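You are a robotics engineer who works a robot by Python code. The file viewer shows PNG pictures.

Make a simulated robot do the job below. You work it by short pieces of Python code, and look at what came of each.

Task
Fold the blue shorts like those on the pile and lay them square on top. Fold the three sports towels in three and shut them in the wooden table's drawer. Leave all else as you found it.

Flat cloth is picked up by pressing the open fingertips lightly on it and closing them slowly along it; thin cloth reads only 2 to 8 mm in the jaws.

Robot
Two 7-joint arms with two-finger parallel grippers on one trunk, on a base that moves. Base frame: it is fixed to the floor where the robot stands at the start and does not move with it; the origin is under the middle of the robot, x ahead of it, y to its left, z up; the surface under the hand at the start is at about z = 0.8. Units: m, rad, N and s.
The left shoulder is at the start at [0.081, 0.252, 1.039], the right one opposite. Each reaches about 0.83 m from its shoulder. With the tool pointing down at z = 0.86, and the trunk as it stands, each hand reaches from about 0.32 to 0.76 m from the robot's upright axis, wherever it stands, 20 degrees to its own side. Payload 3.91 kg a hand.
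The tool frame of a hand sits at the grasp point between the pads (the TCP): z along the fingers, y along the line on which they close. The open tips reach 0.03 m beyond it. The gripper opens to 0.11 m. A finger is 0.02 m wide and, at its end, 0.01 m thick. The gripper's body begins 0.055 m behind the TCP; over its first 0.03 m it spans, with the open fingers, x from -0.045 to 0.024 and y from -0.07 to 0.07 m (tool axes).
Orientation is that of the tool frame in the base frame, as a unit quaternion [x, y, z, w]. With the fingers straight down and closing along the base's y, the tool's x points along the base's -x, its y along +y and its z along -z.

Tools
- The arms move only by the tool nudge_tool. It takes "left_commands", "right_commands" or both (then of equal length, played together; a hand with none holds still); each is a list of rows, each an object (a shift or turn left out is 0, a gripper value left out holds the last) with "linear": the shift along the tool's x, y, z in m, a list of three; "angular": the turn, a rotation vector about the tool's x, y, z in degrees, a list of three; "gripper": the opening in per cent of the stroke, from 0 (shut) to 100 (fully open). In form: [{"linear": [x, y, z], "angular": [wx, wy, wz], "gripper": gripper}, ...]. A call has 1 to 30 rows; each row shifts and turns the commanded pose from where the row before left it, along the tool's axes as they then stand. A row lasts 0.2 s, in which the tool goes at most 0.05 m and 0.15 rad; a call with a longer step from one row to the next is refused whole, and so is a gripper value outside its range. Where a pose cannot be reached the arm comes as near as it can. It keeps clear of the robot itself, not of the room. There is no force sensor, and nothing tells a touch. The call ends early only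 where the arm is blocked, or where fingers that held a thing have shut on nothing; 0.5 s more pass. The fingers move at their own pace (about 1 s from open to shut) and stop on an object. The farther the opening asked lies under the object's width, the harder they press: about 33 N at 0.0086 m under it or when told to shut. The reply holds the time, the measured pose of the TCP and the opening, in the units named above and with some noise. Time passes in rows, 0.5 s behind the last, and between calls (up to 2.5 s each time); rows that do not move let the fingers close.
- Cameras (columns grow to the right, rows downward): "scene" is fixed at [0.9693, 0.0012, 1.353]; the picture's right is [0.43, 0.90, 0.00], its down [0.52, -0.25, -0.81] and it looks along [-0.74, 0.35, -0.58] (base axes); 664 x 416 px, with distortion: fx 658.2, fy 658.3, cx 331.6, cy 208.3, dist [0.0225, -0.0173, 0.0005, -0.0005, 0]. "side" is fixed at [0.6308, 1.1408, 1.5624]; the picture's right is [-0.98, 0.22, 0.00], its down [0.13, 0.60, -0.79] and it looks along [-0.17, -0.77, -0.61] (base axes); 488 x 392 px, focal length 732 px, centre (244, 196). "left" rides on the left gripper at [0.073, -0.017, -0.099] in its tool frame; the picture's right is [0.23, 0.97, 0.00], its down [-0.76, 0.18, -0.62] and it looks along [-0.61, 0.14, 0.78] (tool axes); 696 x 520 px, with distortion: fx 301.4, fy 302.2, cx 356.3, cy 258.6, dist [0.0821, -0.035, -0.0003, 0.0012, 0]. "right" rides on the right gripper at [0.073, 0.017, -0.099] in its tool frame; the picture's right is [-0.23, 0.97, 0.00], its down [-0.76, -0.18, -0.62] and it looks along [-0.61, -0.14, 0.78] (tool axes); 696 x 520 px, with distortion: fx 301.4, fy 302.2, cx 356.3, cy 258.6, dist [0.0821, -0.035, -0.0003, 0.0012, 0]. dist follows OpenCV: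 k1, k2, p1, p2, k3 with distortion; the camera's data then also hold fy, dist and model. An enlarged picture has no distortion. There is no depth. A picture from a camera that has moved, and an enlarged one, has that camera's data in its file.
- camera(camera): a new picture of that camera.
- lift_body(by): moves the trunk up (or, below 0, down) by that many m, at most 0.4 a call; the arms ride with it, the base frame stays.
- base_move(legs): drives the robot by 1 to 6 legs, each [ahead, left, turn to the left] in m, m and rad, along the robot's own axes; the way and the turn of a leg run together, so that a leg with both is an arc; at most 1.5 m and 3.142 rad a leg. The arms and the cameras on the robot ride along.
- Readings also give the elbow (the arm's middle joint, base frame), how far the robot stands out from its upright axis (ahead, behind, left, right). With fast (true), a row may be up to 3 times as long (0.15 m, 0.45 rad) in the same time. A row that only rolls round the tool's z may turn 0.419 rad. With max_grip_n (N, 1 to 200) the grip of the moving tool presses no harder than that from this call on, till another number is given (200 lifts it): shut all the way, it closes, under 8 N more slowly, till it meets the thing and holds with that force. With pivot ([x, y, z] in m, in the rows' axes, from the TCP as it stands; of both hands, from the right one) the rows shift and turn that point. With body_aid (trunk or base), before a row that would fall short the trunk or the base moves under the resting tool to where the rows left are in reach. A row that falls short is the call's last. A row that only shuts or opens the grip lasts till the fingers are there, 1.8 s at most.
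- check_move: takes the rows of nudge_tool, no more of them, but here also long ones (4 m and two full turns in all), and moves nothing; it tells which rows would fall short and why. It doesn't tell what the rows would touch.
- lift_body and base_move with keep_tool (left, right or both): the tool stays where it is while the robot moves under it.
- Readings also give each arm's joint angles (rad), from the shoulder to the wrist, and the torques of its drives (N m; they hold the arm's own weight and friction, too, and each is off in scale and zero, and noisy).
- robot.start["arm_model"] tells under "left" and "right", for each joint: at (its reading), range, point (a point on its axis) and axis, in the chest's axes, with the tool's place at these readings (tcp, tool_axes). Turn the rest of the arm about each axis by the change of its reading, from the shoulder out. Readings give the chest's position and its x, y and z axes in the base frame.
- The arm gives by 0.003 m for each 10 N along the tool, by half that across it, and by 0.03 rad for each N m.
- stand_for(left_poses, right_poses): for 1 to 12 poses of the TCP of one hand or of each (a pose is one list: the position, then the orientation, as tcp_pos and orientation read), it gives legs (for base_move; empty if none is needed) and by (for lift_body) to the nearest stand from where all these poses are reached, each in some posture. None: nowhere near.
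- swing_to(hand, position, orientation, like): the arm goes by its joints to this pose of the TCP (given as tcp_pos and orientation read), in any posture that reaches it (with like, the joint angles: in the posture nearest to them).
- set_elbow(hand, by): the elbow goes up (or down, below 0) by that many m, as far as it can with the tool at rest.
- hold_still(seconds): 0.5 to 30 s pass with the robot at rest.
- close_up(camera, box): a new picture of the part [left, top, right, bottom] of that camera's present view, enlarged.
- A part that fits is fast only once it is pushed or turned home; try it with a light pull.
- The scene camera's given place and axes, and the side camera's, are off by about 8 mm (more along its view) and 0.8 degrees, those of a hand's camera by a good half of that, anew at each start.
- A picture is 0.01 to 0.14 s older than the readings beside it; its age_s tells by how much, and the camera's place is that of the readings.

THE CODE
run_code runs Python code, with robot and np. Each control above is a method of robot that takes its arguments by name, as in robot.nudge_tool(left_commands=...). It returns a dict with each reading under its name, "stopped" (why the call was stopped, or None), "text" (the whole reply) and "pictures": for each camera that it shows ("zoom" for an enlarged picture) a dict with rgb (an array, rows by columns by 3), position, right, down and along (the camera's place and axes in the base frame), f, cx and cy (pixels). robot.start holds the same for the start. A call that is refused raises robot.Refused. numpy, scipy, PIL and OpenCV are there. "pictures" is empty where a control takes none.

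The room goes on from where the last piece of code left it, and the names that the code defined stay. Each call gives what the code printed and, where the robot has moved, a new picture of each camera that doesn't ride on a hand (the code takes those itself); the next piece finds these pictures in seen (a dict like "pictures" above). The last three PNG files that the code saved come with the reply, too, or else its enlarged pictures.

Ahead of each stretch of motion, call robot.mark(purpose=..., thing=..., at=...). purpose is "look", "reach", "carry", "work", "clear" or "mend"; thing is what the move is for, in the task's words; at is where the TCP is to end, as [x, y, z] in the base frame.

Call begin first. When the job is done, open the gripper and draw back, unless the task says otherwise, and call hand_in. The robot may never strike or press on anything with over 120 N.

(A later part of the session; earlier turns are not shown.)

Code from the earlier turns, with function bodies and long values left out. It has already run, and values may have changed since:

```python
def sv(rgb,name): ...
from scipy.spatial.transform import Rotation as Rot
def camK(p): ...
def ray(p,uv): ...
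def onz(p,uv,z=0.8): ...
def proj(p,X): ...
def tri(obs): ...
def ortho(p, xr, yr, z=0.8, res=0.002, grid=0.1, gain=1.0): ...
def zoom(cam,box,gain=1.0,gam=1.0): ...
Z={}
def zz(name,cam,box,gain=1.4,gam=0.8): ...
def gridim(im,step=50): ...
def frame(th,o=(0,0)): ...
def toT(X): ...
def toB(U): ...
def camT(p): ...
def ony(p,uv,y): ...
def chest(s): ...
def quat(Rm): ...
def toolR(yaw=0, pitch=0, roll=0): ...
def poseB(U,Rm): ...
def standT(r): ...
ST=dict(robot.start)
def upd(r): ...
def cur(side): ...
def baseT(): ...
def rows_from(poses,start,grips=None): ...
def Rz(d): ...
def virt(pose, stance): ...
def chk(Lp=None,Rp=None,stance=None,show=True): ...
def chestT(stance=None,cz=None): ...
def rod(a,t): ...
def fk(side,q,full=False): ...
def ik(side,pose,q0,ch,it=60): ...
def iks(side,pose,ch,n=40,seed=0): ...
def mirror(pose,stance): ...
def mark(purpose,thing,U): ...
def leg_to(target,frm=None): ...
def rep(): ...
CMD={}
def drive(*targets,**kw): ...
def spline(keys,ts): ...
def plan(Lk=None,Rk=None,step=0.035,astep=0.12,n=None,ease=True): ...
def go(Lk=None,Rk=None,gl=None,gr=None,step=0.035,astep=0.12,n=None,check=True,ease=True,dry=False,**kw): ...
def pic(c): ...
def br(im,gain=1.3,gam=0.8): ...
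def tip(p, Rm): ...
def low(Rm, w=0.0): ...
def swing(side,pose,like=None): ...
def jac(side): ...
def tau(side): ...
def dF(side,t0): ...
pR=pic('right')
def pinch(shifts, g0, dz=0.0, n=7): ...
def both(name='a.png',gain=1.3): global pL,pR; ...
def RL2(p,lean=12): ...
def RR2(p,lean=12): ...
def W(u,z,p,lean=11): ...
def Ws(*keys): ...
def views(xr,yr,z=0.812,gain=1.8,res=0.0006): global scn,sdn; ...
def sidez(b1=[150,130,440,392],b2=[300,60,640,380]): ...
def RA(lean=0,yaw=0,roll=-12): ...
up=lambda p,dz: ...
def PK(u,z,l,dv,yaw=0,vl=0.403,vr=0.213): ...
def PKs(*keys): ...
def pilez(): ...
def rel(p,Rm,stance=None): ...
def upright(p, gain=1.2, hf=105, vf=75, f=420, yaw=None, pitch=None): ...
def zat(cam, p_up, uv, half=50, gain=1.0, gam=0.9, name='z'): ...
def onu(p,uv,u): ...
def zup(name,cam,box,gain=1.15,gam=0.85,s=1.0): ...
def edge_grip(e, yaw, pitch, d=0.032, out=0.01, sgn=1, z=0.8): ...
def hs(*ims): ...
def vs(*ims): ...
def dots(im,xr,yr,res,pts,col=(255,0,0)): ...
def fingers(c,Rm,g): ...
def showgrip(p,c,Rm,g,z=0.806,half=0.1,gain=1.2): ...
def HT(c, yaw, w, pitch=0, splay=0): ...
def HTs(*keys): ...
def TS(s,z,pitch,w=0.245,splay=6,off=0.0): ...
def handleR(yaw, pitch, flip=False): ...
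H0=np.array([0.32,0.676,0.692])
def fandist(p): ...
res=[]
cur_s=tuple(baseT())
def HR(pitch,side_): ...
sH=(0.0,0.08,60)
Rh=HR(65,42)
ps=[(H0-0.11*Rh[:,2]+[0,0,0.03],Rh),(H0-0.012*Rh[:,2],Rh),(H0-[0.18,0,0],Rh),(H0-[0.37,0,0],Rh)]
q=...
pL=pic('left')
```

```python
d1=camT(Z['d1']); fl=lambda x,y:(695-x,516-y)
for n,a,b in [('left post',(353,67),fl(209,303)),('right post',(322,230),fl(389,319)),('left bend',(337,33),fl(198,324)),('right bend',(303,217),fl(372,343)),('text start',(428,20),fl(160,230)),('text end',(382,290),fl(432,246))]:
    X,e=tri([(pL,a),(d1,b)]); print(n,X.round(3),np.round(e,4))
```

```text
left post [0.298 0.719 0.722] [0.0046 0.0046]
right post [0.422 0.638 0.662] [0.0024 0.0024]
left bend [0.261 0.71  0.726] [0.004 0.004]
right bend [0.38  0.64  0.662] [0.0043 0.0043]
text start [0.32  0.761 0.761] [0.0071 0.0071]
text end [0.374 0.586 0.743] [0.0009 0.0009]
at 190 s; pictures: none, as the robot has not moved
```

```python
for u in (0.35,0.36,0.37):
    far=onu(d1,[fl(209,303),fl(389,319),fl(160,230),fl(432,246)],u); near=onu(pL,[(353,67),(322,230),(428,20),(382,290)],u)
    print(u,'far',far[:,1:].round(3).tolist(),'len',round(far[0,1]-far[1,1],4),round(far[2,1]-far[3,1],4),'near',near[:,1:].round(3).tolist(),round(near[0,1]-near[1,1],4),round(near[2,1]-near[3,1],4))
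print('slab lower edge',onu(pL,[(468,0),(415,335)],0.352).round(3),'top',onu(pL,[(511,0),(478,190)],0.352).round(3))
for u in (0.315,0.32,0.325,0.33): print(u,onu(pL,[(331,55),(320,125),(306,200)],u).round(3).tolist())
```

```text
0.35 far [[0.743, 0.702], [0.614, 0.701], [0.773, 0.755], [0.579, 0.753]] len 0.1289 0.1937 near [[0.762, 0.694], [0.626, 0.692], [0.796, 0.749], [0.587, 0.749]] 0.1358 0.2089
0.36 far [[0.748, 0.697], [0.618, 0.696], [0.778, 0.75], [0.582, 0.748]] len 0.1305 0.1962 near [[0.77, 0.69], [0.628, 0.688], [0.805, 0.747], [0.587, 0.747]] 0.1419 0.2183
0.37 far [[0.753, 0.692], [0.621, 0.691], [0.783, 0.746], [0.585, 0.744]] len 0.1322 0.1987 near [[0.777, 0.686], [0.629, 0.683], [0.814, 0.745], [0.587, 0.745]] 0.148 0.2277
slab lower edge [[0.352 0.81  0.776]
 [0.352 0.56  0.777]] top [[0.352 0.807 0.806]
 [0.352 0.668 0.804]]
0.315 [[0.315, 0.744, 0.692], [0.315, 0.694, 0.693], [0.315, 0.64, 0.692]]
0.32 [[0.32, 0.748, 0.689], [0.32, 0.697, 0.69], [0.32, 0.641, 0.689]]
0.325 [[0.325, 0.752, 0.686], [0.325, 0.699, 0.687], [0.325, 0.643, 0.687]]
0.33 [[0.33, 0.757, 0.684], [0.33, 0.702, 0.685], [0.33, 0.644, 0.684]]
at 190 s; pictures: none, as the robot has not moved
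```

```python
pH1=pL; H0=np.array([0.308,0.683,0.697])
r=go([(H0-0.058*Rh[:,2],Rh)],None,step=0.025)
pL=pic('left'); sv(gridim(br(pL['rgb']),50),'a.png')
```

```text
left err mm [-0.   0.4 -0.2] deg 0.28 w 0.0493 N 3
at 191 s; pictures: scene, side, a.png
```

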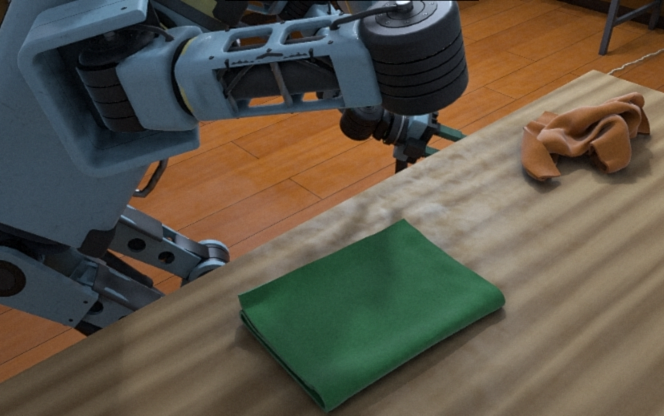

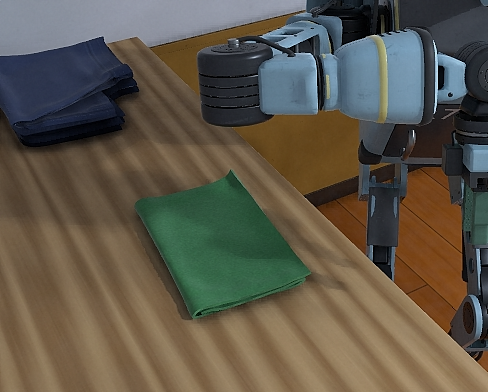

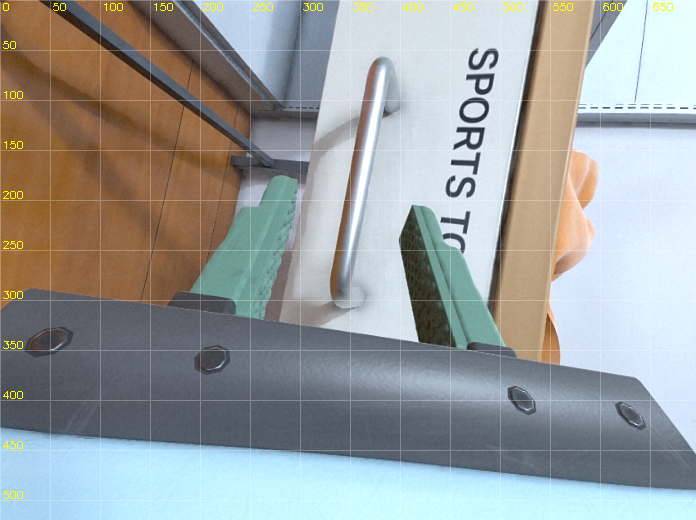

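```python
for n,a,b in [('left post',(353,67),(390,104)),('right post',(322,230),(355,299)),('left bend',(337,33),(381,69)),('right bend',(303,217),(340,290)),('S',(428,20),(484,48))]:
    X,e=tri([(pH1,a),(pL,b)]); print(n,X.round(3),np.round(e,4))
def plane_of(p,uvs):
    c,v=ray(p,uvs); n=np.cross(v[0],v[1]); n/=np.linalg.norm(n); return n,n@c
n1,d1_=plane_of(pH1,[(331,55),(306,200)]); n2,d2_=plane_of(pL,[(376,100),(343,270)])
print('bar',np.linalg.solve(np.array([n1,n2,[0,1,0]]),[d1_,d2_,0.683]).round(4))
```

```text
left post [0.336 0.75  0.7  ] [0.0008 0.0008]
right post [0.329 0.622 0.701] [0.0007 0.0007]
left bend [0.298 0.744 0.702] [0.0001 0.0001]
right bend [0.306 0.626 0.698] [0.0005 0.0005]
S [0.338 0.784 0.752] [0.0002 0.0002]
bar [0.2957 0.683  0.7023]
at 191 s; pictures: none, as the robot has not moved
```

```python
H0=np.array([0.300,0.683,0.700]); G0=H0-0.011*Rh[:,2]
r=go([(G0,Rh)],None,gl=32,step=0.015)
r=upd(robot.nudge_tool(left_commands=[{'gripper':0}])); print(ST['left_width'],((cur('left')[0]-G0)*1000).round(1))
t0={'left':tau('left')}
mark('work',"wooden table's drawer",G0-[0.33,0,0])
r=go([(G0-[0.20,0,0],Rh)],None,step=0.02); print(dF('left',t0['left']).round(1)); rep()
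pL=pic('left'); sv(br(pL['rgb']),'a.png')
```

```text
left err mm [-0.8  0.5 -0.4] deg 0.28 w 0.0353 N 3
0.0115 [1.3 0.6 3.7]
left err mm [ 3.9 -0.1  2.6] deg 0.69 w 0.0115 N 10
[15.2  5.1 -4.6]
left [0.0965 0.6755 0.7061] z [ 0.68  0.66 -0.31] y [ 0.42 -0.01  0.91] w 0.0115 q [ 1.78  0.92 -2.03  1.96 -0.59 -0.95  0.18] elb [-0.28  0.59  0.94]
right [0.2988 0.4134 0.9584] z [ 0.14  0.32 -0.94] y [0.54 0.77 0.34] w 0.0403 q [ 2.4   0.55 -1.48  2.18 -1.63  1.6   0.12] elb [0.53 0.19 1.11]
base [-0.003  0.079 58.459] chest [0.031 0.137 1.049] t 195.1 stopped None
at 195 s; pictures: scene, side, a.png
```

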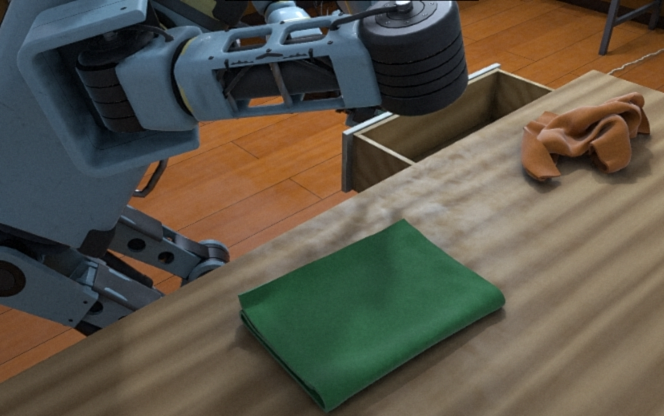

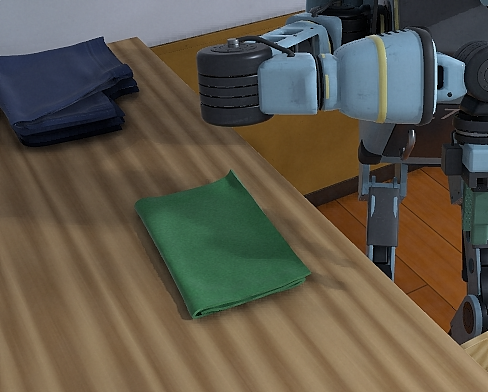

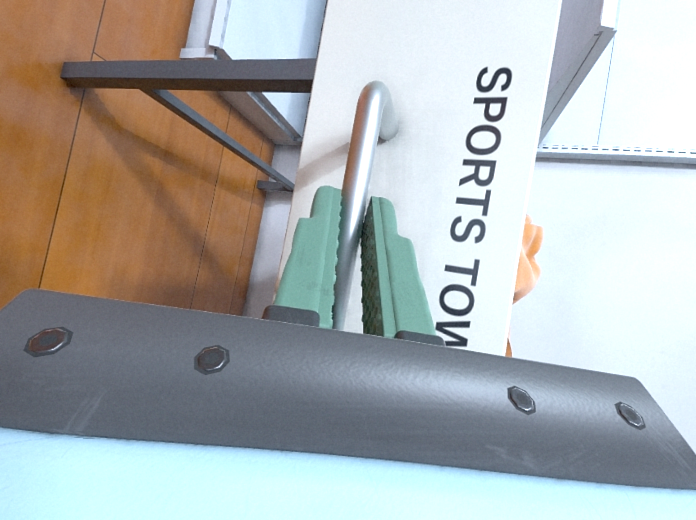

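```python
import inspect
rep()
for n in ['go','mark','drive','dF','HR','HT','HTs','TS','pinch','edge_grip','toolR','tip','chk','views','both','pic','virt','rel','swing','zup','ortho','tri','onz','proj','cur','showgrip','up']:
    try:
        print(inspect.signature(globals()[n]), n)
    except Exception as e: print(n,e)
p=pic('side'); sv(p['rgb'],'s1.png') if False else None
```

```text
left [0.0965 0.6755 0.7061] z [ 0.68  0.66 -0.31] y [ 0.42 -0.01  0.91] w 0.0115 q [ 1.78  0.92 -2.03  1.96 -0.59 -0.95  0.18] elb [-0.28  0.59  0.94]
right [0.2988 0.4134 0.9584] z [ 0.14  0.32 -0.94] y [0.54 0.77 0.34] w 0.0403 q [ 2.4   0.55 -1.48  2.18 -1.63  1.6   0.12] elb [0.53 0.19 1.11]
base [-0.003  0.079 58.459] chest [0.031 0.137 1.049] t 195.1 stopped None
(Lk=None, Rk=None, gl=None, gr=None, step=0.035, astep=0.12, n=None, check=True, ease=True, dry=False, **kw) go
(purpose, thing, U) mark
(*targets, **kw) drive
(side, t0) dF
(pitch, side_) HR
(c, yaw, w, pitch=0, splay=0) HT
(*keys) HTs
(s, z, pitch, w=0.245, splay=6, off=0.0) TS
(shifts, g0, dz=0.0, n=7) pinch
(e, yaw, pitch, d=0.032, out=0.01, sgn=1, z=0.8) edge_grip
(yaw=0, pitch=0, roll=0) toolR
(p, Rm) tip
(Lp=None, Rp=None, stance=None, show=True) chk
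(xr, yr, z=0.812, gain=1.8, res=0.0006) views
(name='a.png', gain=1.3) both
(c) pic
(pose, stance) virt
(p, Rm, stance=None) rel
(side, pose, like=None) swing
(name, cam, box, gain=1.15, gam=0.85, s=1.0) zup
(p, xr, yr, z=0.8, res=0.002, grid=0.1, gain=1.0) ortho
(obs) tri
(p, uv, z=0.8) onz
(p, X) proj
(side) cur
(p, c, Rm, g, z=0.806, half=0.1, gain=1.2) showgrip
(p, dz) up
at 195 s; pictures: none, as the robot has not moved
```

```python
from PIL import Image
a=pic('side'); b=pic('scene')
Image.fromarray(a['rgb']).resize((976,784)).save('s1.png'); Image.fromarray(b['rgb']).resize((1328,832)).save('s2.png')
both()
```

```text
at 195 s; pictures: s1.png, s2.png, a.png
```

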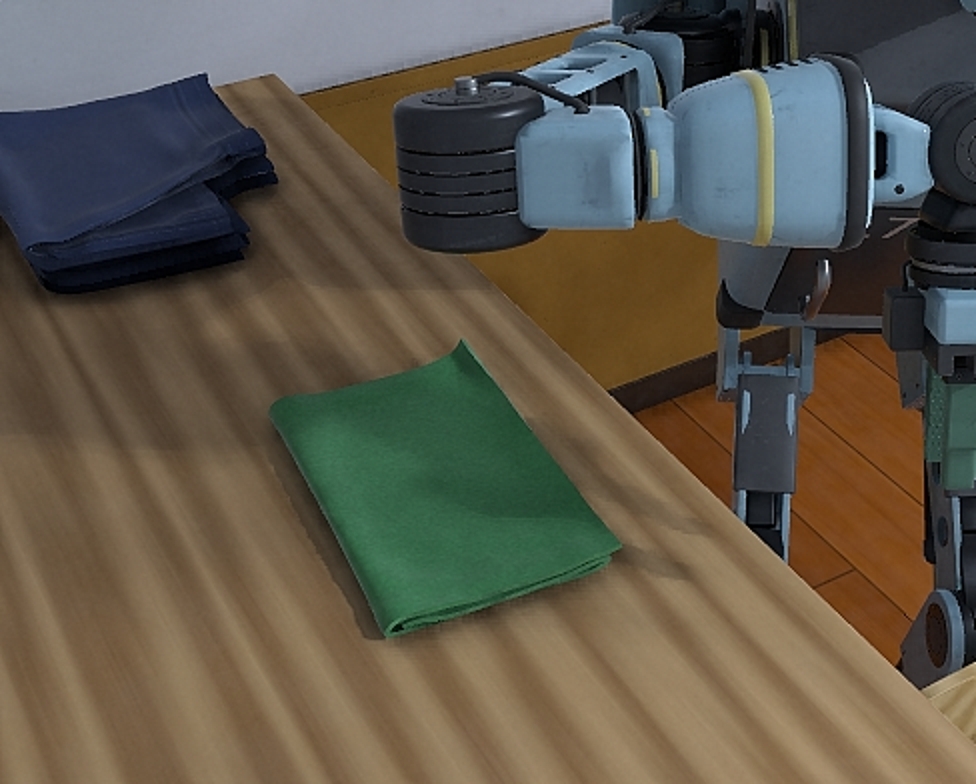

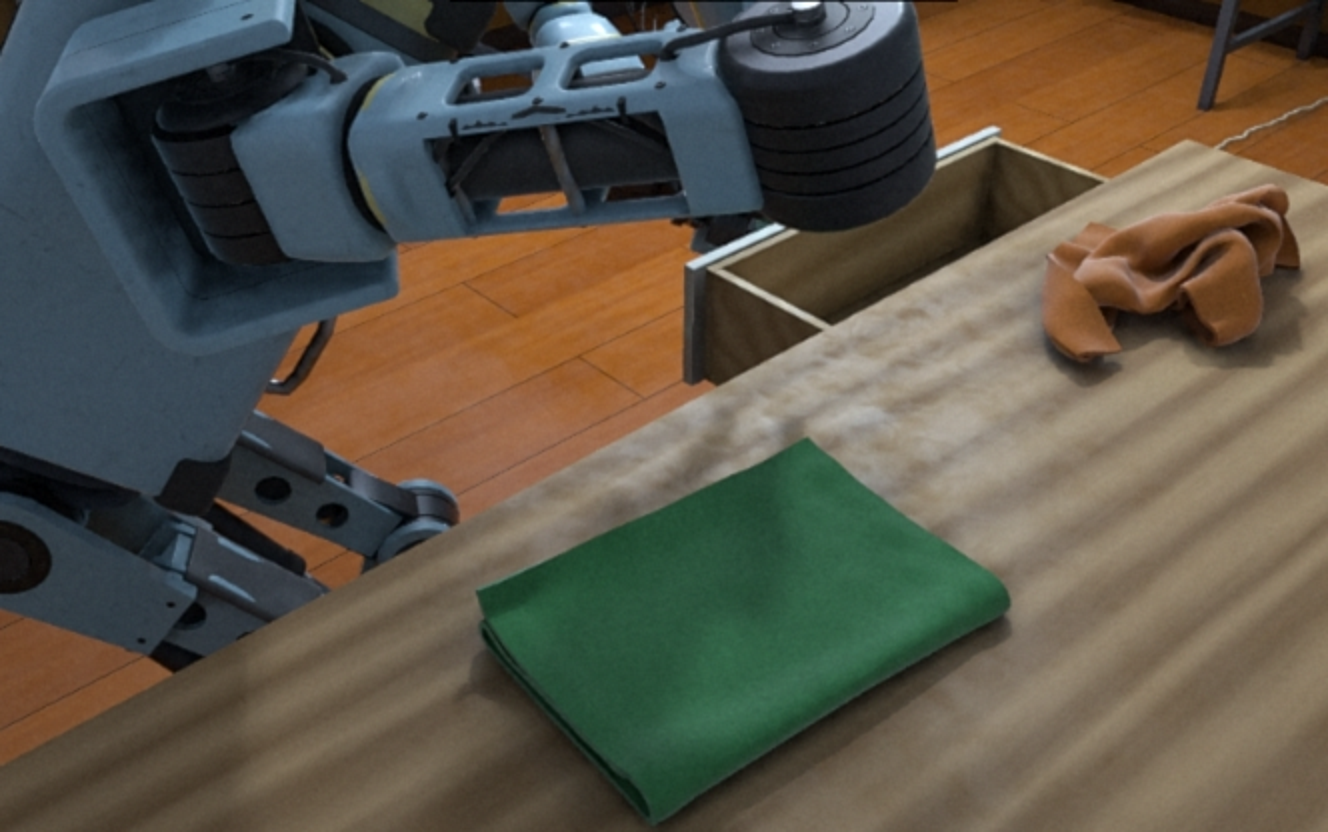

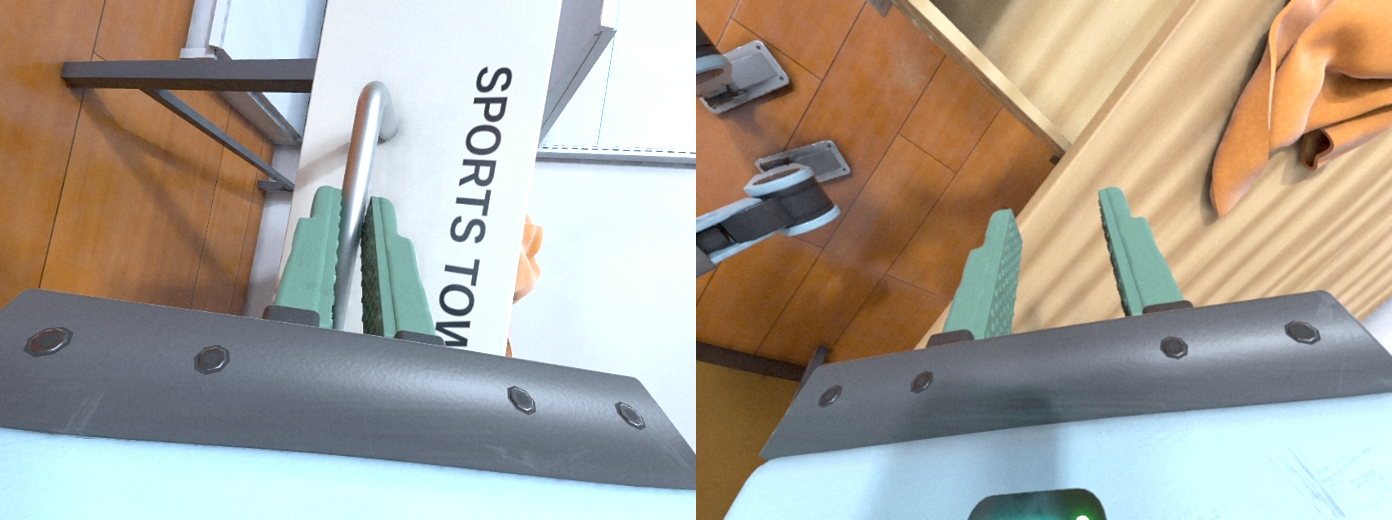

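```python
mark('work','drawer of the wooden table',G0-[0.33,0,0])
for d in (0.24,0.27,0.30,0.33):
    go(Lk=[(G0-np.array([d,0,0]),Rh)],step=0.015)
    e=(cur('left')[0]-(G0-np.array([d,0,0])))
    print(d,dF('left',t0['left']).round(1))
    if e[0]>0.0075 or ST['left_width']<0.008: break
rep(); both()
```

```text
left err mm [ 3.6 -0.4  2.5] deg 0.72 w 0.0115 N 3
0.24 [16.4  6.1 -3.9]
left err mm [ 3.8 -0.7  2.7] deg 0.73 w 0.0115 N 3
0.27 [17.6  8.7 -6.5]
left err mm [ 3.1 -0.9  2.5] deg 0.8 w 0.0115 N 2
0.3 [18.3  8.3 -6.7]
left err mm [ 4.  -1.   2.4] deg 0.86 w 0.0115 N 3
0.33 [20.6  8.2 -6.7]
left [-0.0334  0.6746  0.7059] z [ 0.68  0.66 -0.31] y [ 0.42 -0.01  0.91] w 0.0115 q [ 1.72  1.29 -2.06  2.06 -0.93 -0.78  0.38] elb [-0.39  0.53  0.98]
right [0.2987 0.4131 0.9585] z [ 0.14  0.32 -0.94] y [0.54 0.77 0.34] w 0.0403 q [ 2.4   0.55 -1.49  2.18 -1.63  1.6   0.12] elb [0.53 0.19 1.11]
base [-0.003  0.079 58.459] chest [0.031 0.137 1.05 ] t 198.9 stopped None
at 199 s; pictures: scene, side, a.png
```

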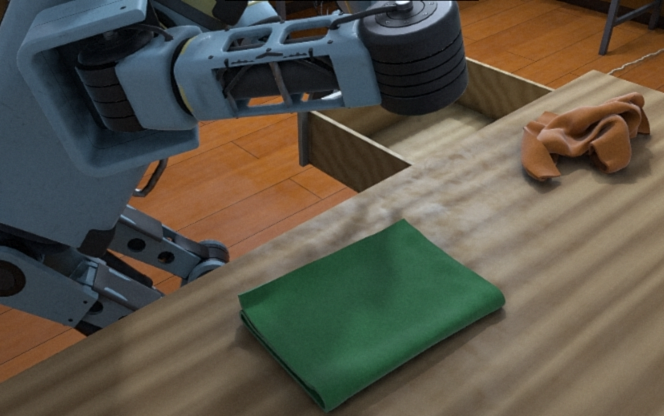

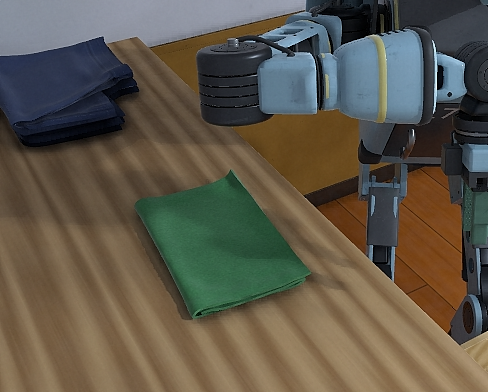

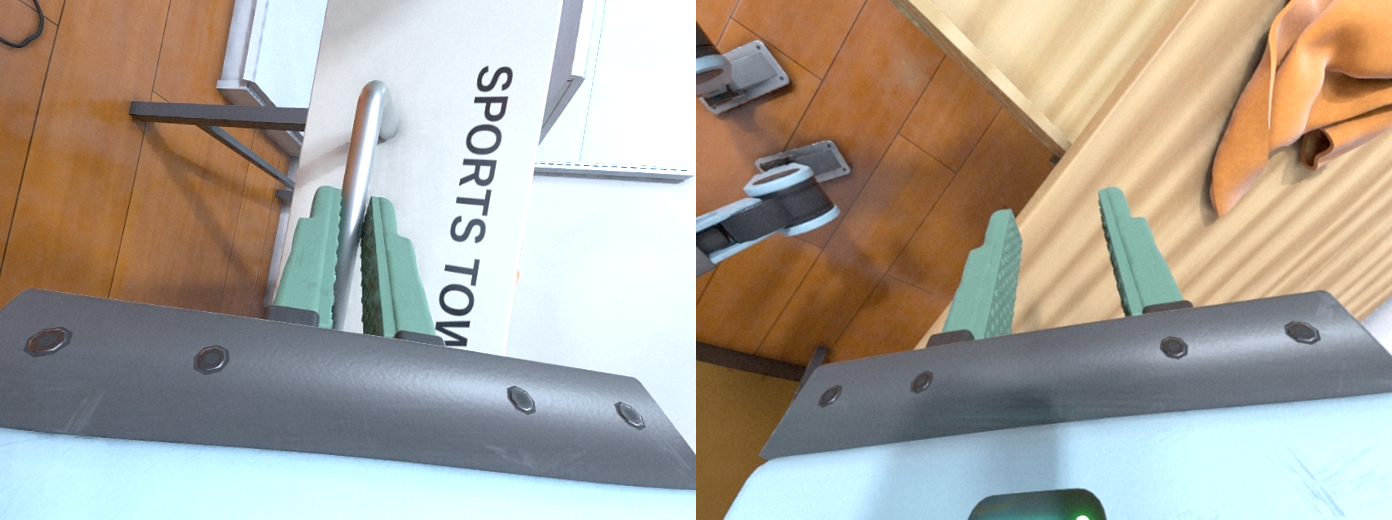

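```python
zz('dr','scene',[280,30,600,220])
```

```text
at 199 s; pictures: 462_zoom.png
```

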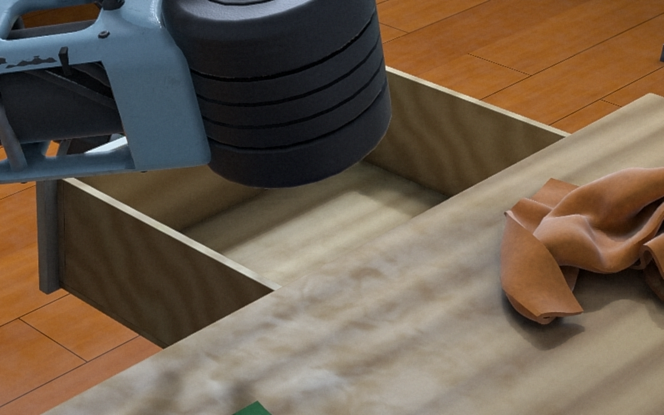

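```python
q=camT(Z['dr'])
for z in (0.76,0.765,0.77):
    print(z,'near wall outer',onz(q,[[61,179],[271,291]],z).round(3).tolist(),'inner',onz(q,[[75,178],[279,287]],z).round(3).tolist(),'far wall inner',onz(q,[[387,70],[563,137]],z).round(3).tolist())
print('table edge',onz(q,[[50,411],[280,287],[570,134],[650,93]],0.8).round(3))
for z in (0.65,0.655,0.66,0.665):
    print(z,'floor corner',onz(q,[[364,159],[450,197],[185,229]],z).round(3).tolist(),'outer bottom',onz(q,[[61,288],[163,347]],z).round(3).tolist())
for z in (0.76,0.77):
    print(z,onz(pR,[[893-696,0],[1060-696,157],[905-696,0],[1068-696,148]],z).round(3).tolist())
print(onz(pR,[[1195-696,0],[1068-696,148],[940-696,300]],0.8).round(3).tolist())
```

```text
0.76 near wall outer [[0.04, 0.468, 0.76], [0.309, 0.465, 0.76]] inner [[0.048, 0.479, 0.76], [0.309, 0.474, 0.76]] far wall inner [[0.084, 0.902, 0.76], [0.308, 0.897, 0.76]]
0.765 near wall outer [[0.048, 0.462, 0.765], [0.314, 0.458, 0.765]] inner [[0.055, 0.473, 0.765], [0.314, 0.468, 0.765]] far wall inner [[0.091, 0.892, 0.765], [0.314, 0.887, 0.765]]
0.77 near wall outer [[0.055, 0.455, 0.77], [0.319, 0.452, 0.77]] inner [[0.062, 0.466, 0.77], [0.319, 0.461, 0.77]] far wall inner [[0.099, 0.882, 0.77], [0.319, 0.877, 0.77]]
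table edge [[0.353 0.189 0.8  ]
 [0.351 0.424 0.8  ]
 [0.351 0.828 0.8  ]
 [0.353 0.968 0.8  ]]
0.65 floor corner [[0.072, 0.896, 0.65], [0.194, 0.893, 0.65], [0.05, 0.629, 0.65]] outer bottom [[0.051, 0.456, 0.65], [0.193, 0.457, 0.65]]
0.655 floor corner [[0.078, 0.888, 0.655], [0.199, 0.885, 0.655], [0.056, 0.622, 0.655]] outer bottom [[0.058, 0.45, 0.655], [0.198, 0.452, 0.655]]
0.66 floor corner [[0.084, 0.88, 0.66], [0.205, 0.876, 0.66], [0.062, 0.616, 0.66]] outer bottom [[0.064, 0.445, 0.66], [0.203, 0.447, 0.66]]
0.665 floor corner [[0.09, 0.871, 0.665], [0.21, 0.868, 0.665], [0.069, 0.609, 0.665]] outer bottom [[0.07, 0.44, 0.665], [0.208, 0.441, 0.665]]
0.76 [[0.19, 0.459, 0.76], [0.358, 0.457, 0.76], [0.196, 0.465, 0.76], [0.359, 0.469, 0.76]]
0.77 [[0.192, 0.459, 0.77], [0.354, 0.457, 0.77], [0.197, 0.464, 0.77], [0.355, 0.468, 0.77]]
[[0.354, 0.608, 0.8], [0.343, 0.465, 0.8], [0.332, 0.277, 0.8]]
at 199 s; pictures: none, as the robot has not moved
```

```python
mark('work','drawer of the wooden table',G0-[0.365,0,0])
for d in (0.348,0.365):
    go(Lk=[(G0-np.array([d,0,0]),Rh)],step=0.012)
    e=(cur('left')[0]-(G0-np.array([d,0,0])))
    print(d,dF('left',t0['left']).round(1))
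    if e[0]>0.0065 or ST['left_width']<0.008: break
rep(); both()
```

```text
left err mm [ 7.8 -0.9  2.5] deg 0.94 w 0.0115 N 2
0.348 [27.2  9.6 -6.4]
left [-0.0476  0.6747  0.706 ] z [ 0.69  0.66 -0.31] y [ 0.42 -0.01  0.91] w 0.0115 q [ 1.7   1.33 -2.06  2.06 -0.99 -0.76  0.42] elb [-0.4   0.52  0.98]
right [0.2999 0.4132 0.958 ] z [ 0.14  0.32 -0.94] y [0.54 0.77 0.34] w 0.0403 q [ 2.4   0.55 -1.49  2.18 -1.63  1.6   0.12] elb [0.53 0.19 1.11]
base [-0.003  0.079 58.344] chest [0.032 0.137 1.049] t 199.6 stopped None
at 200 s; pictures: scene, side, a.png
```

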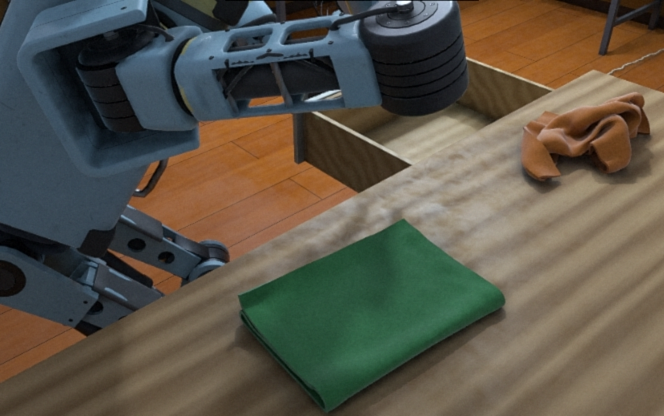

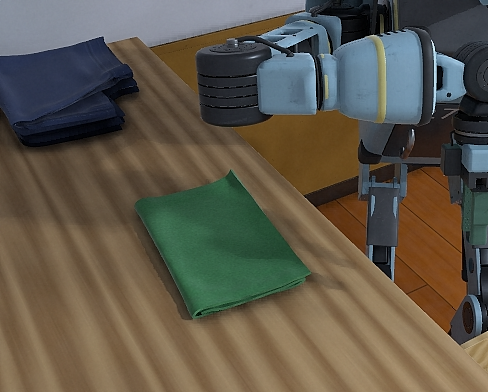

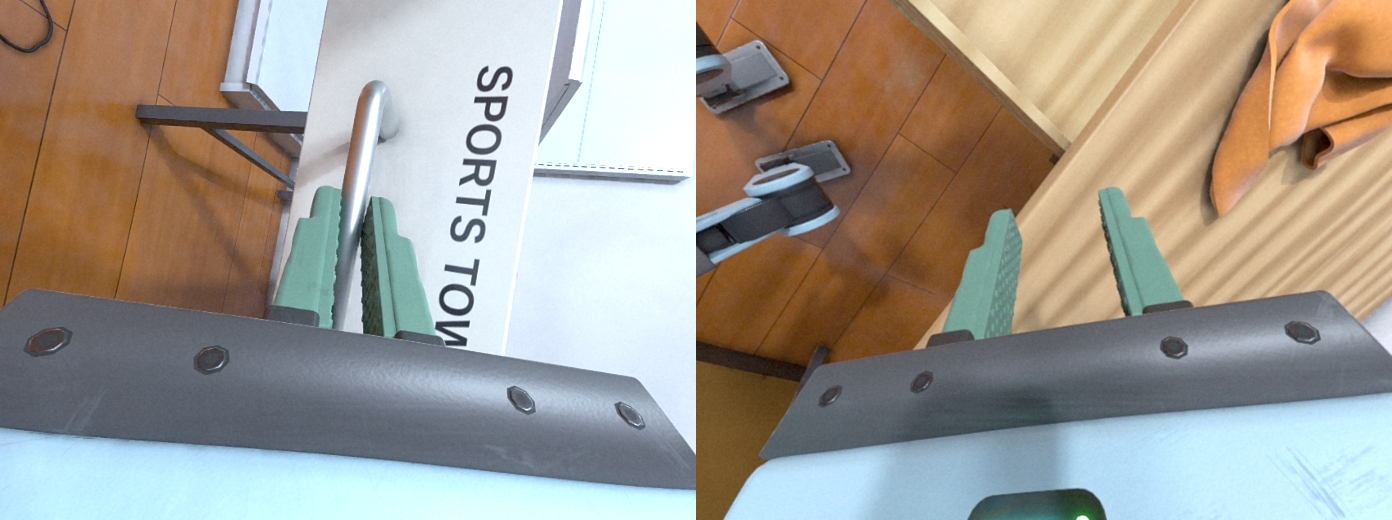

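```python
views((0.40,0.70),(-0.05,0.33),z=0.815,gain=1.5,res=0.0006)
print({k:v for k,v in ST.items() if k not in('text','pictures')})
```

```text
{'stopped': None, 'time': 199.6, 'left_tcp_pos': [-0.2428, 0.6313, 0.706], 'left_orientation': [0.318, 0.744, 0.585, 0.061], 'left_width': 0.0115, 'left_joint angles': [1.702, 1.332, -2.056, 2.059, -0.988, -0.763, 0.419], 'left_joint torques': [4.34, 13.02, 3.04, -2.04, 0.95, -1.7, -0.08], 'left_elbow': [-0.5351, 0.3852, 0.98], 'right_tcp_pos': [0.166, 0.4828, 0.958], 'right_orientation': [0.151, 0.973, 0.175, -0.008], 'right_width': 0.0403, 'right_joint angles': [2.4, 0.55, -1.487, 2.185, -1.634, 1.597, 0.119], 'right_joint torques': [12.26, 0.13, 8.22, -2.15, -0.36, 0.04, -0.41], 'right_elbow': [0.4542, 0.3361, 1.1129], 'trunk travel left (down, up)': [-0.299, 0.215], 'robot x, y, heading': [-0.0257, 0.0745, 1.315], 'stands out': [0.51, 0.32, 0.64, 0.47], 'chest position': [-0.0095, 0.1404, 1.0494], 'chest axes': [[0.21, 0.8054, -0.5543], [-0.9674, 0.2531, 0.0011], [0.1412, 0.536, 0.8323]], 'arm_model': {'left': {'at': [1.04406, 2.12843, -0.233, 1.96158, 2.13401, -1.61914, 0.2166], 'range': [[-1.15192, 2.96706], [-0.40143, 2.56563], [-2.56563, 2.56563], [0.03491, 2.51327], [-2.86234, 2.86234], [-2.00713, 2.00713], [-3.00197, 3.00197]], 'point': [[0.02, 0.182, 0.0], [0.02, 0.252, 0.0], [-0.0257, 0.3367, 0.0266], [-0.1125, 0.538, 0.1108], [-0.0407, 0.5423, 0.1842], [0.1229, 0.4984, 0.3065], [0.1536, 0.4985, 0.2608]], 'axis': [[0.0, -1.0, 0.0], [0.5027, 0.0, 0.8645], [0.4575, -0.8485, -0.266], [0.5976, 0.5149, -0.6146], [-0.7831, 0.2103, -0.5853], [-0.1735, -0.9776, -0.119], [-0.5586, -0.0018, 0.8294]], 'slides': [False, False, False, False, False, False, False], 'tcp': [0.229, 0.4987, 0.1489], 'tool_axes': [[-0.8294, -0.0046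, -0.5586], [-0.0048, 1.0, -0.001], [0.5586, 0.0018, -0.8294]]}, 'right': {'at': [2.35305, 0.0946, -1.45718, 1.66417, -1.37008, 1.68546, -1.5427], 'range': [[-1.15192, 2.96706], [-0.40143, 2.56563], [-2.56563, 2.56563], [0.03491, 2.51327], [-2.86234, 2.86234], [-2.00713, 2.00713], [-3.00197, 3.00197]], 'point': [[0.02, -0.182, 0.0], [0.02, -0.252, 0.0], [0.0905, -0.2614, 0.0701], [0.2546, -0.2537, 0.2379], [0.2679, -0.1561, 0.2672], [0.2514, 0.0514, 0.284], [0.2821, 0.0512, 0.2384]], 'axis': [[0.0, -1.0, 0.0], [0.7049, 0.0, -0.7093], [0.7061, -0.0944, 0.7018], [-0.708, -0.1128, 0.6972], [-0.0791, 0.9936, 0.0805], [-0.8289, -0.0207, -0.559], [0.5592, -0.0036, -0.829]], 'slides': [False, False, False, False, False, False, False], 'tcp': [0.3576, 0.0508, 0.1265], 'tool_axes': [[-0.829, 0.0074, -0.5592], [0.0082, 1.0, 0.0012], [0.5592, -0.0036, -0.829]]}}, "right joints allow a turn about the tool's z of": [2.967, -2.967], "left joints allow a turn about the tool's z of": [3.491, -2.618], 'cut short': 'leg 2'}
at 200 s; pictures: o.png
```

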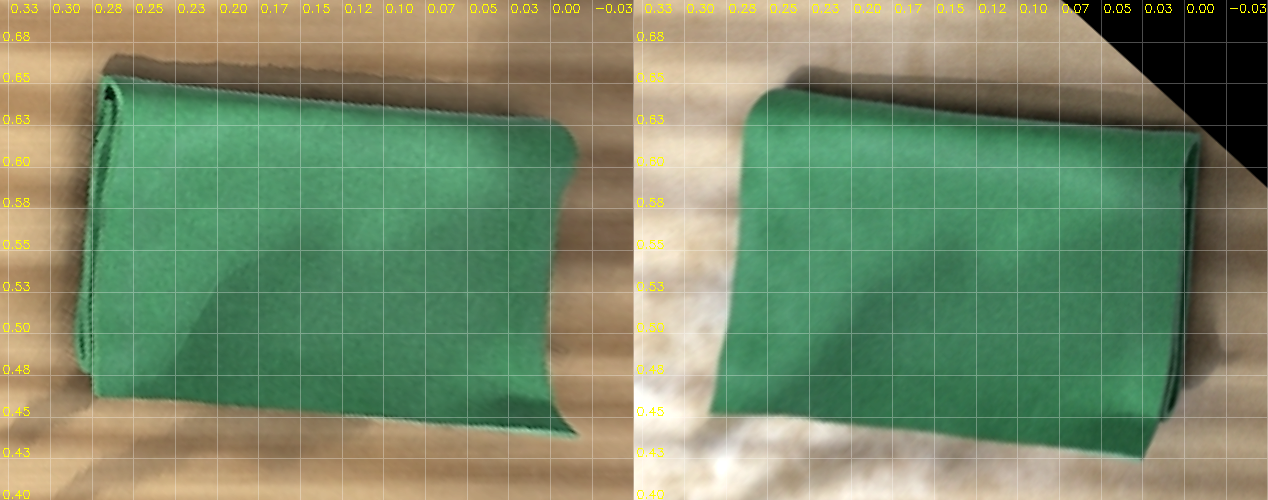

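```python
sG=(-0.02,0.185,-4.5)
sD=(0.13,0.20,90)
gc=np.array([0.471,0.146,0.812])
hovL,hovR=HT(gc+[-0.01,0,0.085],-4.5,0.18,10,0)
pL0=CMD['left'][0]
vL=virt(hovL,sG); vR=virt(hovR,sG)
print(vL[0],vR[0])
back=(pL0-0.06*Rh[:,2]+[-0.002,0,0.002],Rh)
def slerp(Ra,Rb,f): return Ra@Rot.from_rotvec(Rot.from_matrix(Ra.T@Rb).as_rotvec()*f).as_matrix()
u1=(back[0]+[-0.01,-0.02,0.10],slerp(Rh,vL[1],0.2))
u2=(np.array([-0.02,0.58,0.93]),slerp(Rh,vL[1],0.6))
r0=cur('right')
Lk=[back,u1,u2,vL]; Rk=[r0,r0,((r0[0]+vR[0])/2+[0,0,0.0],slerp(r0[1],vR[1],0.5)),vR]
go(Lk,Rk,dry=True)
def DK(v,z,pitch,u=0.195,w=0.18):
    L,_=HT([u,v,z],90,w,pitch,-5); _,R=HT([u,v,z],90,w,pitch,-1); return L,R
ks=[DK(0.70,1.0,10),DK(0.80,0.93,10),DK(0.80,0.84,10),DK(0.75,0.76,14),DK(0.68,0.71,18),DK(0.64,0.68,20)]
for st in [(0.13,0.20,90),(0.13,0.17,88),(0.12,0.22,85)]:
    chk([k[0] for k in ks],[k[1] for k in ks],st)
```

```text
[0.17209817 0.5317356  0.92654423] [0.32531668 0.4372682  0.92654423]
CHECK 15 left hand would fall short: row 5, 6, 7, 8, 9, 10, 11, 12, 13, 14, 15 (row 5: joint 4 at its end (1 is at the shoulder); short by 0.019 m and 0.052 rad; another posture of the arm reaches the last pose; with body_aid the robot looks for a place from which the rows are in reach)
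every row is in reach
every row is in reach
every row is in reach
at 200 s; pictures: scene, side
```

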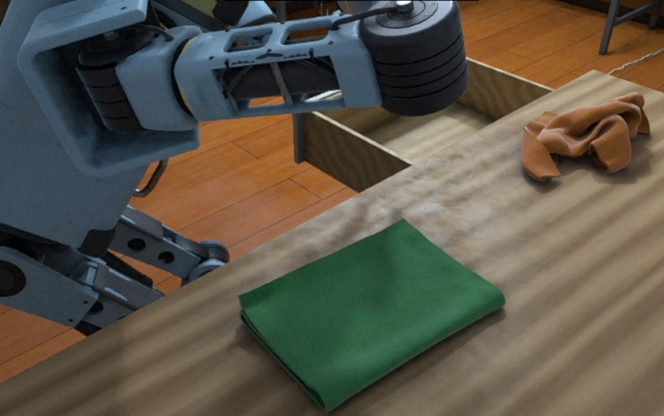

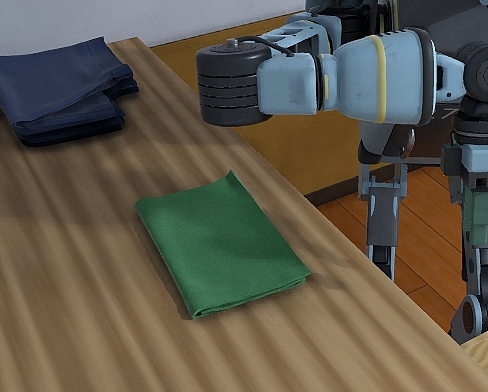

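```python
back=(pL0-0.05*Rh[:,2]+[-0.006,0.008,0.004],Rh)
for (a,b,f1,f2) in [([-0.085,0.68,0.81],[0.02,0.66,0.92],0.15,0.55),([-0.085,0.70,0.81],[0.03,0.67,0.92],0.2,0.6),([-0.085,0.70,0.81],[0.03,0.67,0.92],0.3,0.7)]:
    Lk=[back,(np.array(a),slerp(Rh,vL[1],f1)),(np.array(b),slerp(Rh,vL[1],f2)),vL]
    c=go(Lk,Rk,dry=True)
    out,_=plan(Lk,Rk)
    if 'every row' in c['text']:
        for p,Rm in out['left']:
            tp=p+0.03*Rm[:,2]; cam=p+Rm@[0.1,-0.017,-0.1]
            print(tp.round(3),(tp-0.025*Rm[:,1]).round(3),'cam',cam.round(2),round(fandist(cam),2))
        break
```

```text
CHECK 15 every row is in reach
[-0.058  0.68   0.7  ] [-0.069  0.68   0.677] cam [-0.21  0.67  0.75] 0.14
[-0.075  0.671  0.717] [-0.086  0.67   0.694] cam [-0.23  0.66  0.77] 0.14
[-0.073  0.683  0.747] [-0.085  0.681  0.725] cam [-0.23  0.67  0.81] 0.12
[-0.069  0.698  0.783] [-0.081  0.694  0.761] cam [-0.22  0.68  0.85] 0.09
[-0.062  0.699  0.813] [-0.074  0.693  0.792] cam [-0.21  0.68  0.88] 0.09
[-0.043  0.695  0.844] [-0.056  0.687  0.824] cam [-0.19  0.68  0.92] 0.09
[-0.016  0.689  0.872] [-0.03   0.679  0.854] cam [-0.16  0.68  0.96] 0.11
[0.012 0.681 0.891] [-0.002  0.669  0.875] cam [-0.12  0.67  0.99] 0.14
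[0.038 0.672 0.897] [0.023 0.658 0.882] cam [-0.09  0.67  1.  ] 0.17
[0.062 0.658 0.897] [0.048 0.642 0.884] cam [-0.06  0.66  1.  ] 0.2
[0.088 0.637 0.897] [0.073 0.62  0.886] cam [-0.03  0.64  1.01] 0.24
[0.113 0.611 0.898] [0.099 0.592 0.888] cam [-0.    0.62  1.01] 0.27
[0.14  0.58  0.897] [0.126 0.561 0.89 ] cam [0.03 0.59 1.02] 0.31
[0.163 0.552 0.897] [0.149 0.531 0.892] cam [0.05 0.57 1.02] 0.35
[0.175 0.536 0.897] [0.162 0.515 0.893] cam [0.07 0.56 1.02] 0.37
at 200 s; pictures: scene, side
```

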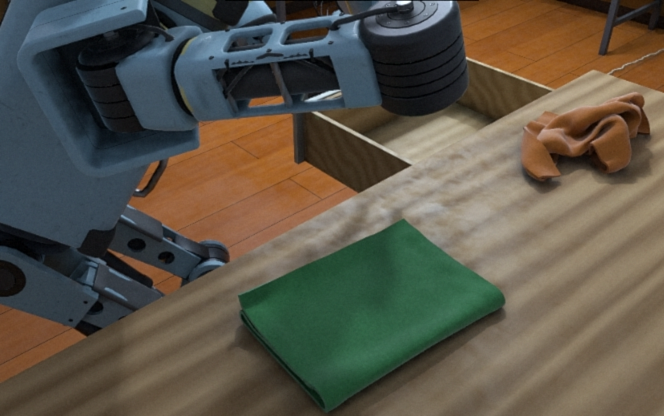

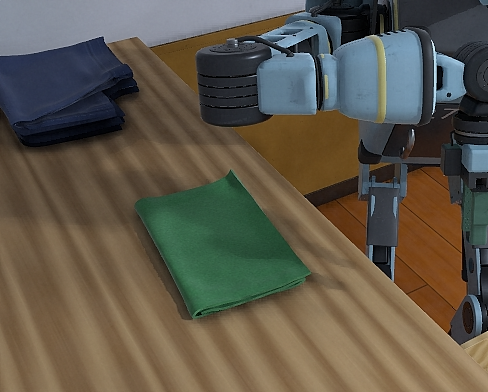

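```python
mark('clear','drawer of the wooden table',vL[0])
p,Rm=CMD['left']; q_=p+np.array([0.006,0,0.001])
upd(robot.nudge_tool(left_commands=rows_from([(q_,Rm)]*3,(p,Rm),[30,None,None]))); CMD['left']=(q_,Rm)
print(ST['left_width'])
go(Lk,Rk,gl=[30,30,56,56],gr=[36,56])
rep()
both()
```

```text
0.0325
left err mm [ 0.1 -0.   0.5] deg 0.14 w 0.0616 N 15
right err mm [ 0.3 -0.5  0.3] deg 0.16 w 0.0612 N 15
left [0.1722 0.5317 0.927 ] z [ 0.09  0.15 -0.98] y [0.52 0.84 0.17] w 0.0616 q [ 2.17  0.49 -1.35  1.97  1.49 -1.76 -0.11] elb [-0.13  0.61  1.05]
right [0.3256 0.4368 0.9268] z [ 0.09  0.15 -0.99] y [0.52 0.84 0.17] w 0.0612 q [ 2.33  0.53 -1.52  1.98 -1.56  1.61 -0.12] elb [0.53 0.2  1.09]
base [-0.003  0.079 58.459] chest [0.03  0.138 1.048] t 203.9 stopped None
at 204 s; pictures: scene, side, a.png
```

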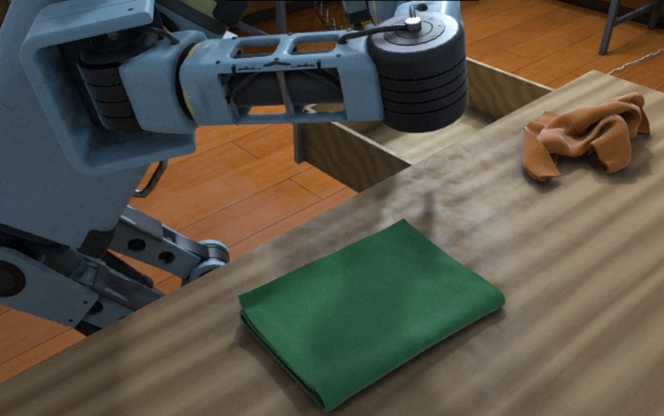

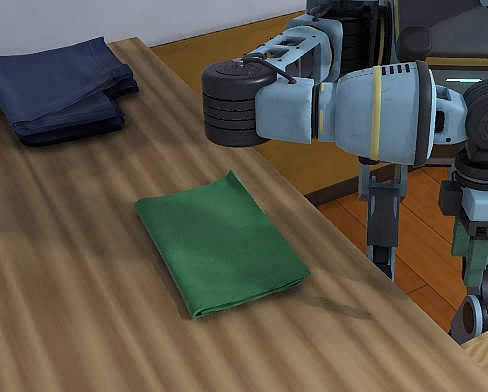

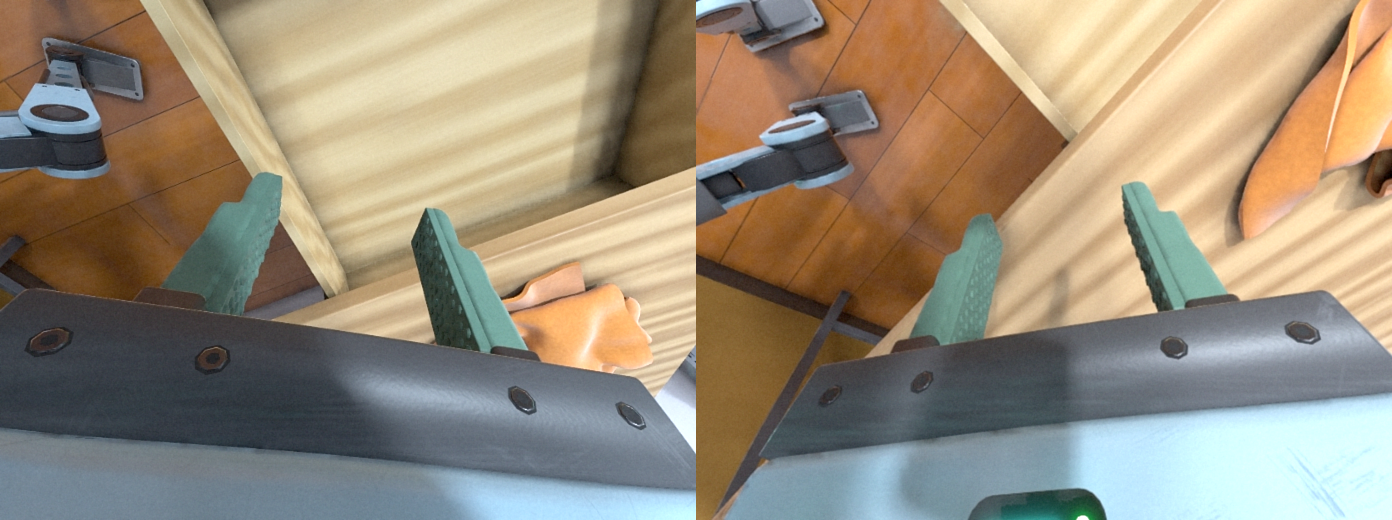

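```python
pD_L,pD_R=pL,pR
print(pL['position'])
for z in (0.65,0.655,0.66,0.665): print(z,onz(pL,[[617,172],[660,0],[470,224],[213,0],[300,190]],z).round(3).tolist())
for z in (0.76,0.765,0.77): print(z,onz(pL,[[140,0],[165,0],[332,293],[343,288]],z).round(3).tolist())
for z in (0.775,0.8): print(z,onz(pL,[[345,291],[695,167],[500,252]],z).round(3).tolist())
a=zz('oL','left',[470,220,696,390],1.0,1.0); b=zz('oR','right',[470,0,696,260],1.0,1.0)
```

```text
[0.09244632 0.54111548 1.0215    ]
0.65 [[0.44, 0.914, 0.65], [0.227, 0.909, 0.65], [0.437, 0.69, 0.65], [0.081, 0.478, 0.65], [0.273, 0.469, 0.65]]
0.655 [[0.436, 0.909, 0.655], [0.225, 0.904, 0.655], [0.432, 0.688, 0.655], [0.082, 0.479, 0.655], [0.271, 0.47, 0.655]]
0.66 [[0.431, 0.904, 0.66], [0.223, 0.899, 0.66], [0.428, 0.686, 0.66], [0.082, 0.48, 0.66], [0.269, 0.471, 0.66]]
0.665 [[0.426, 0.899, 0.665], [0.222, 0.894, 0.665], [0.423, 0.684, 0.665], [0.082, 0.481, 0.665], [0.266, 0.472, 0.665]]
0.76 [[0.072, 0.457, 0.76], [0.076, 0.471, 0.76], [0.364, 0.465, 0.76], [0.363, 0.481, 0.76]]
0.765 [[0.072, 0.459, 0.765], [0.076, 0.472, 0.765], [0.359, 0.467, 0.765], [0.358, 0.482, 0.765]]
0.77 [[0.072, 0.461, 0.77], [0.077, 0.473, 0.77], [0.354, 0.468, 0.77], [0.352, 0.483, 0.77]]
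0.775 [[0.353, 0.485, 0.775], [0.355, 0.875, 0.775], [0.38, 0.672, 0.775]]
0.8 [[0.327, 0.49, 0.8], [0.328, 0.841, 0.8], [0.351, 0.659, 0.8]]
at 204 s; pictures: 483_zoom.png, 484_zoom.png
```

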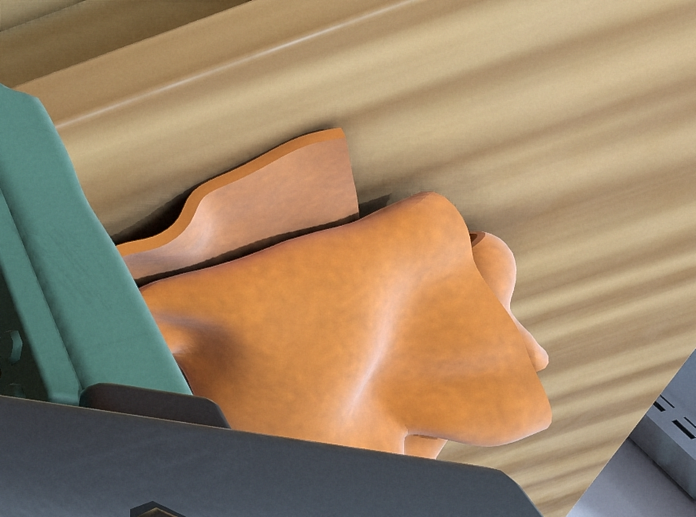

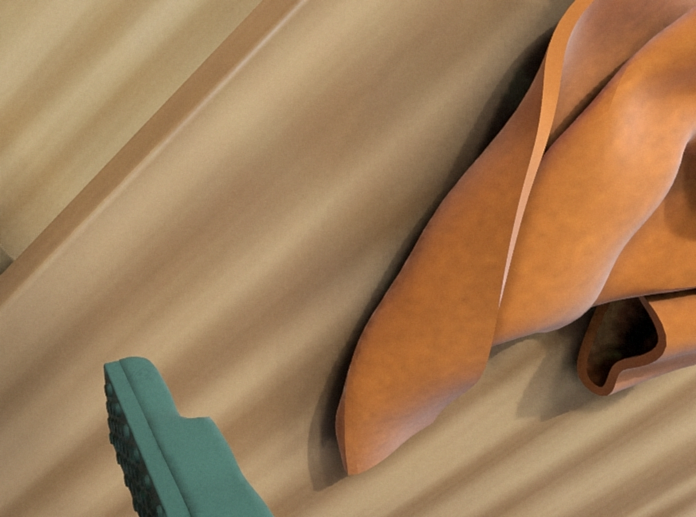

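```python
mark('reach','green sports towel',hovL[0])
drive(sG); rep(); both()
sv(np.hstack([ortho(p,(0.40,0.62),(-0.03,0.33),z=0.815,res=0.0006,grid=0.025,gain=1.1) for p in (pL,pR)]),'o.png')
```

```text
left [0.4566 0.2444 0.9265] z [ 0.18 -0.01 -0.98] y [ 0.98 -0.06  0.18] w 0.0616 q [ 2.17  0.49 -1.35  1.97  1.49 -1.76 -0.12] elb [0.39 0.55 1.05]
right [0.445  0.0641 0.9267] z [ 0.17 -0.01 -0.99] y [ 0.98 -0.06  0.17] w 0.0612 q [ 2.33  0.53 -1.52  1.98 -1.56  1.61 -0.12] elb [ 0.33 -0.23  1.09]
base [-0.022  0.186 -3.535] chest [0.042 0.184 1.048] t 207.1 stopped None
at 207 s; pictures: scene, side, a.png, o.png
```

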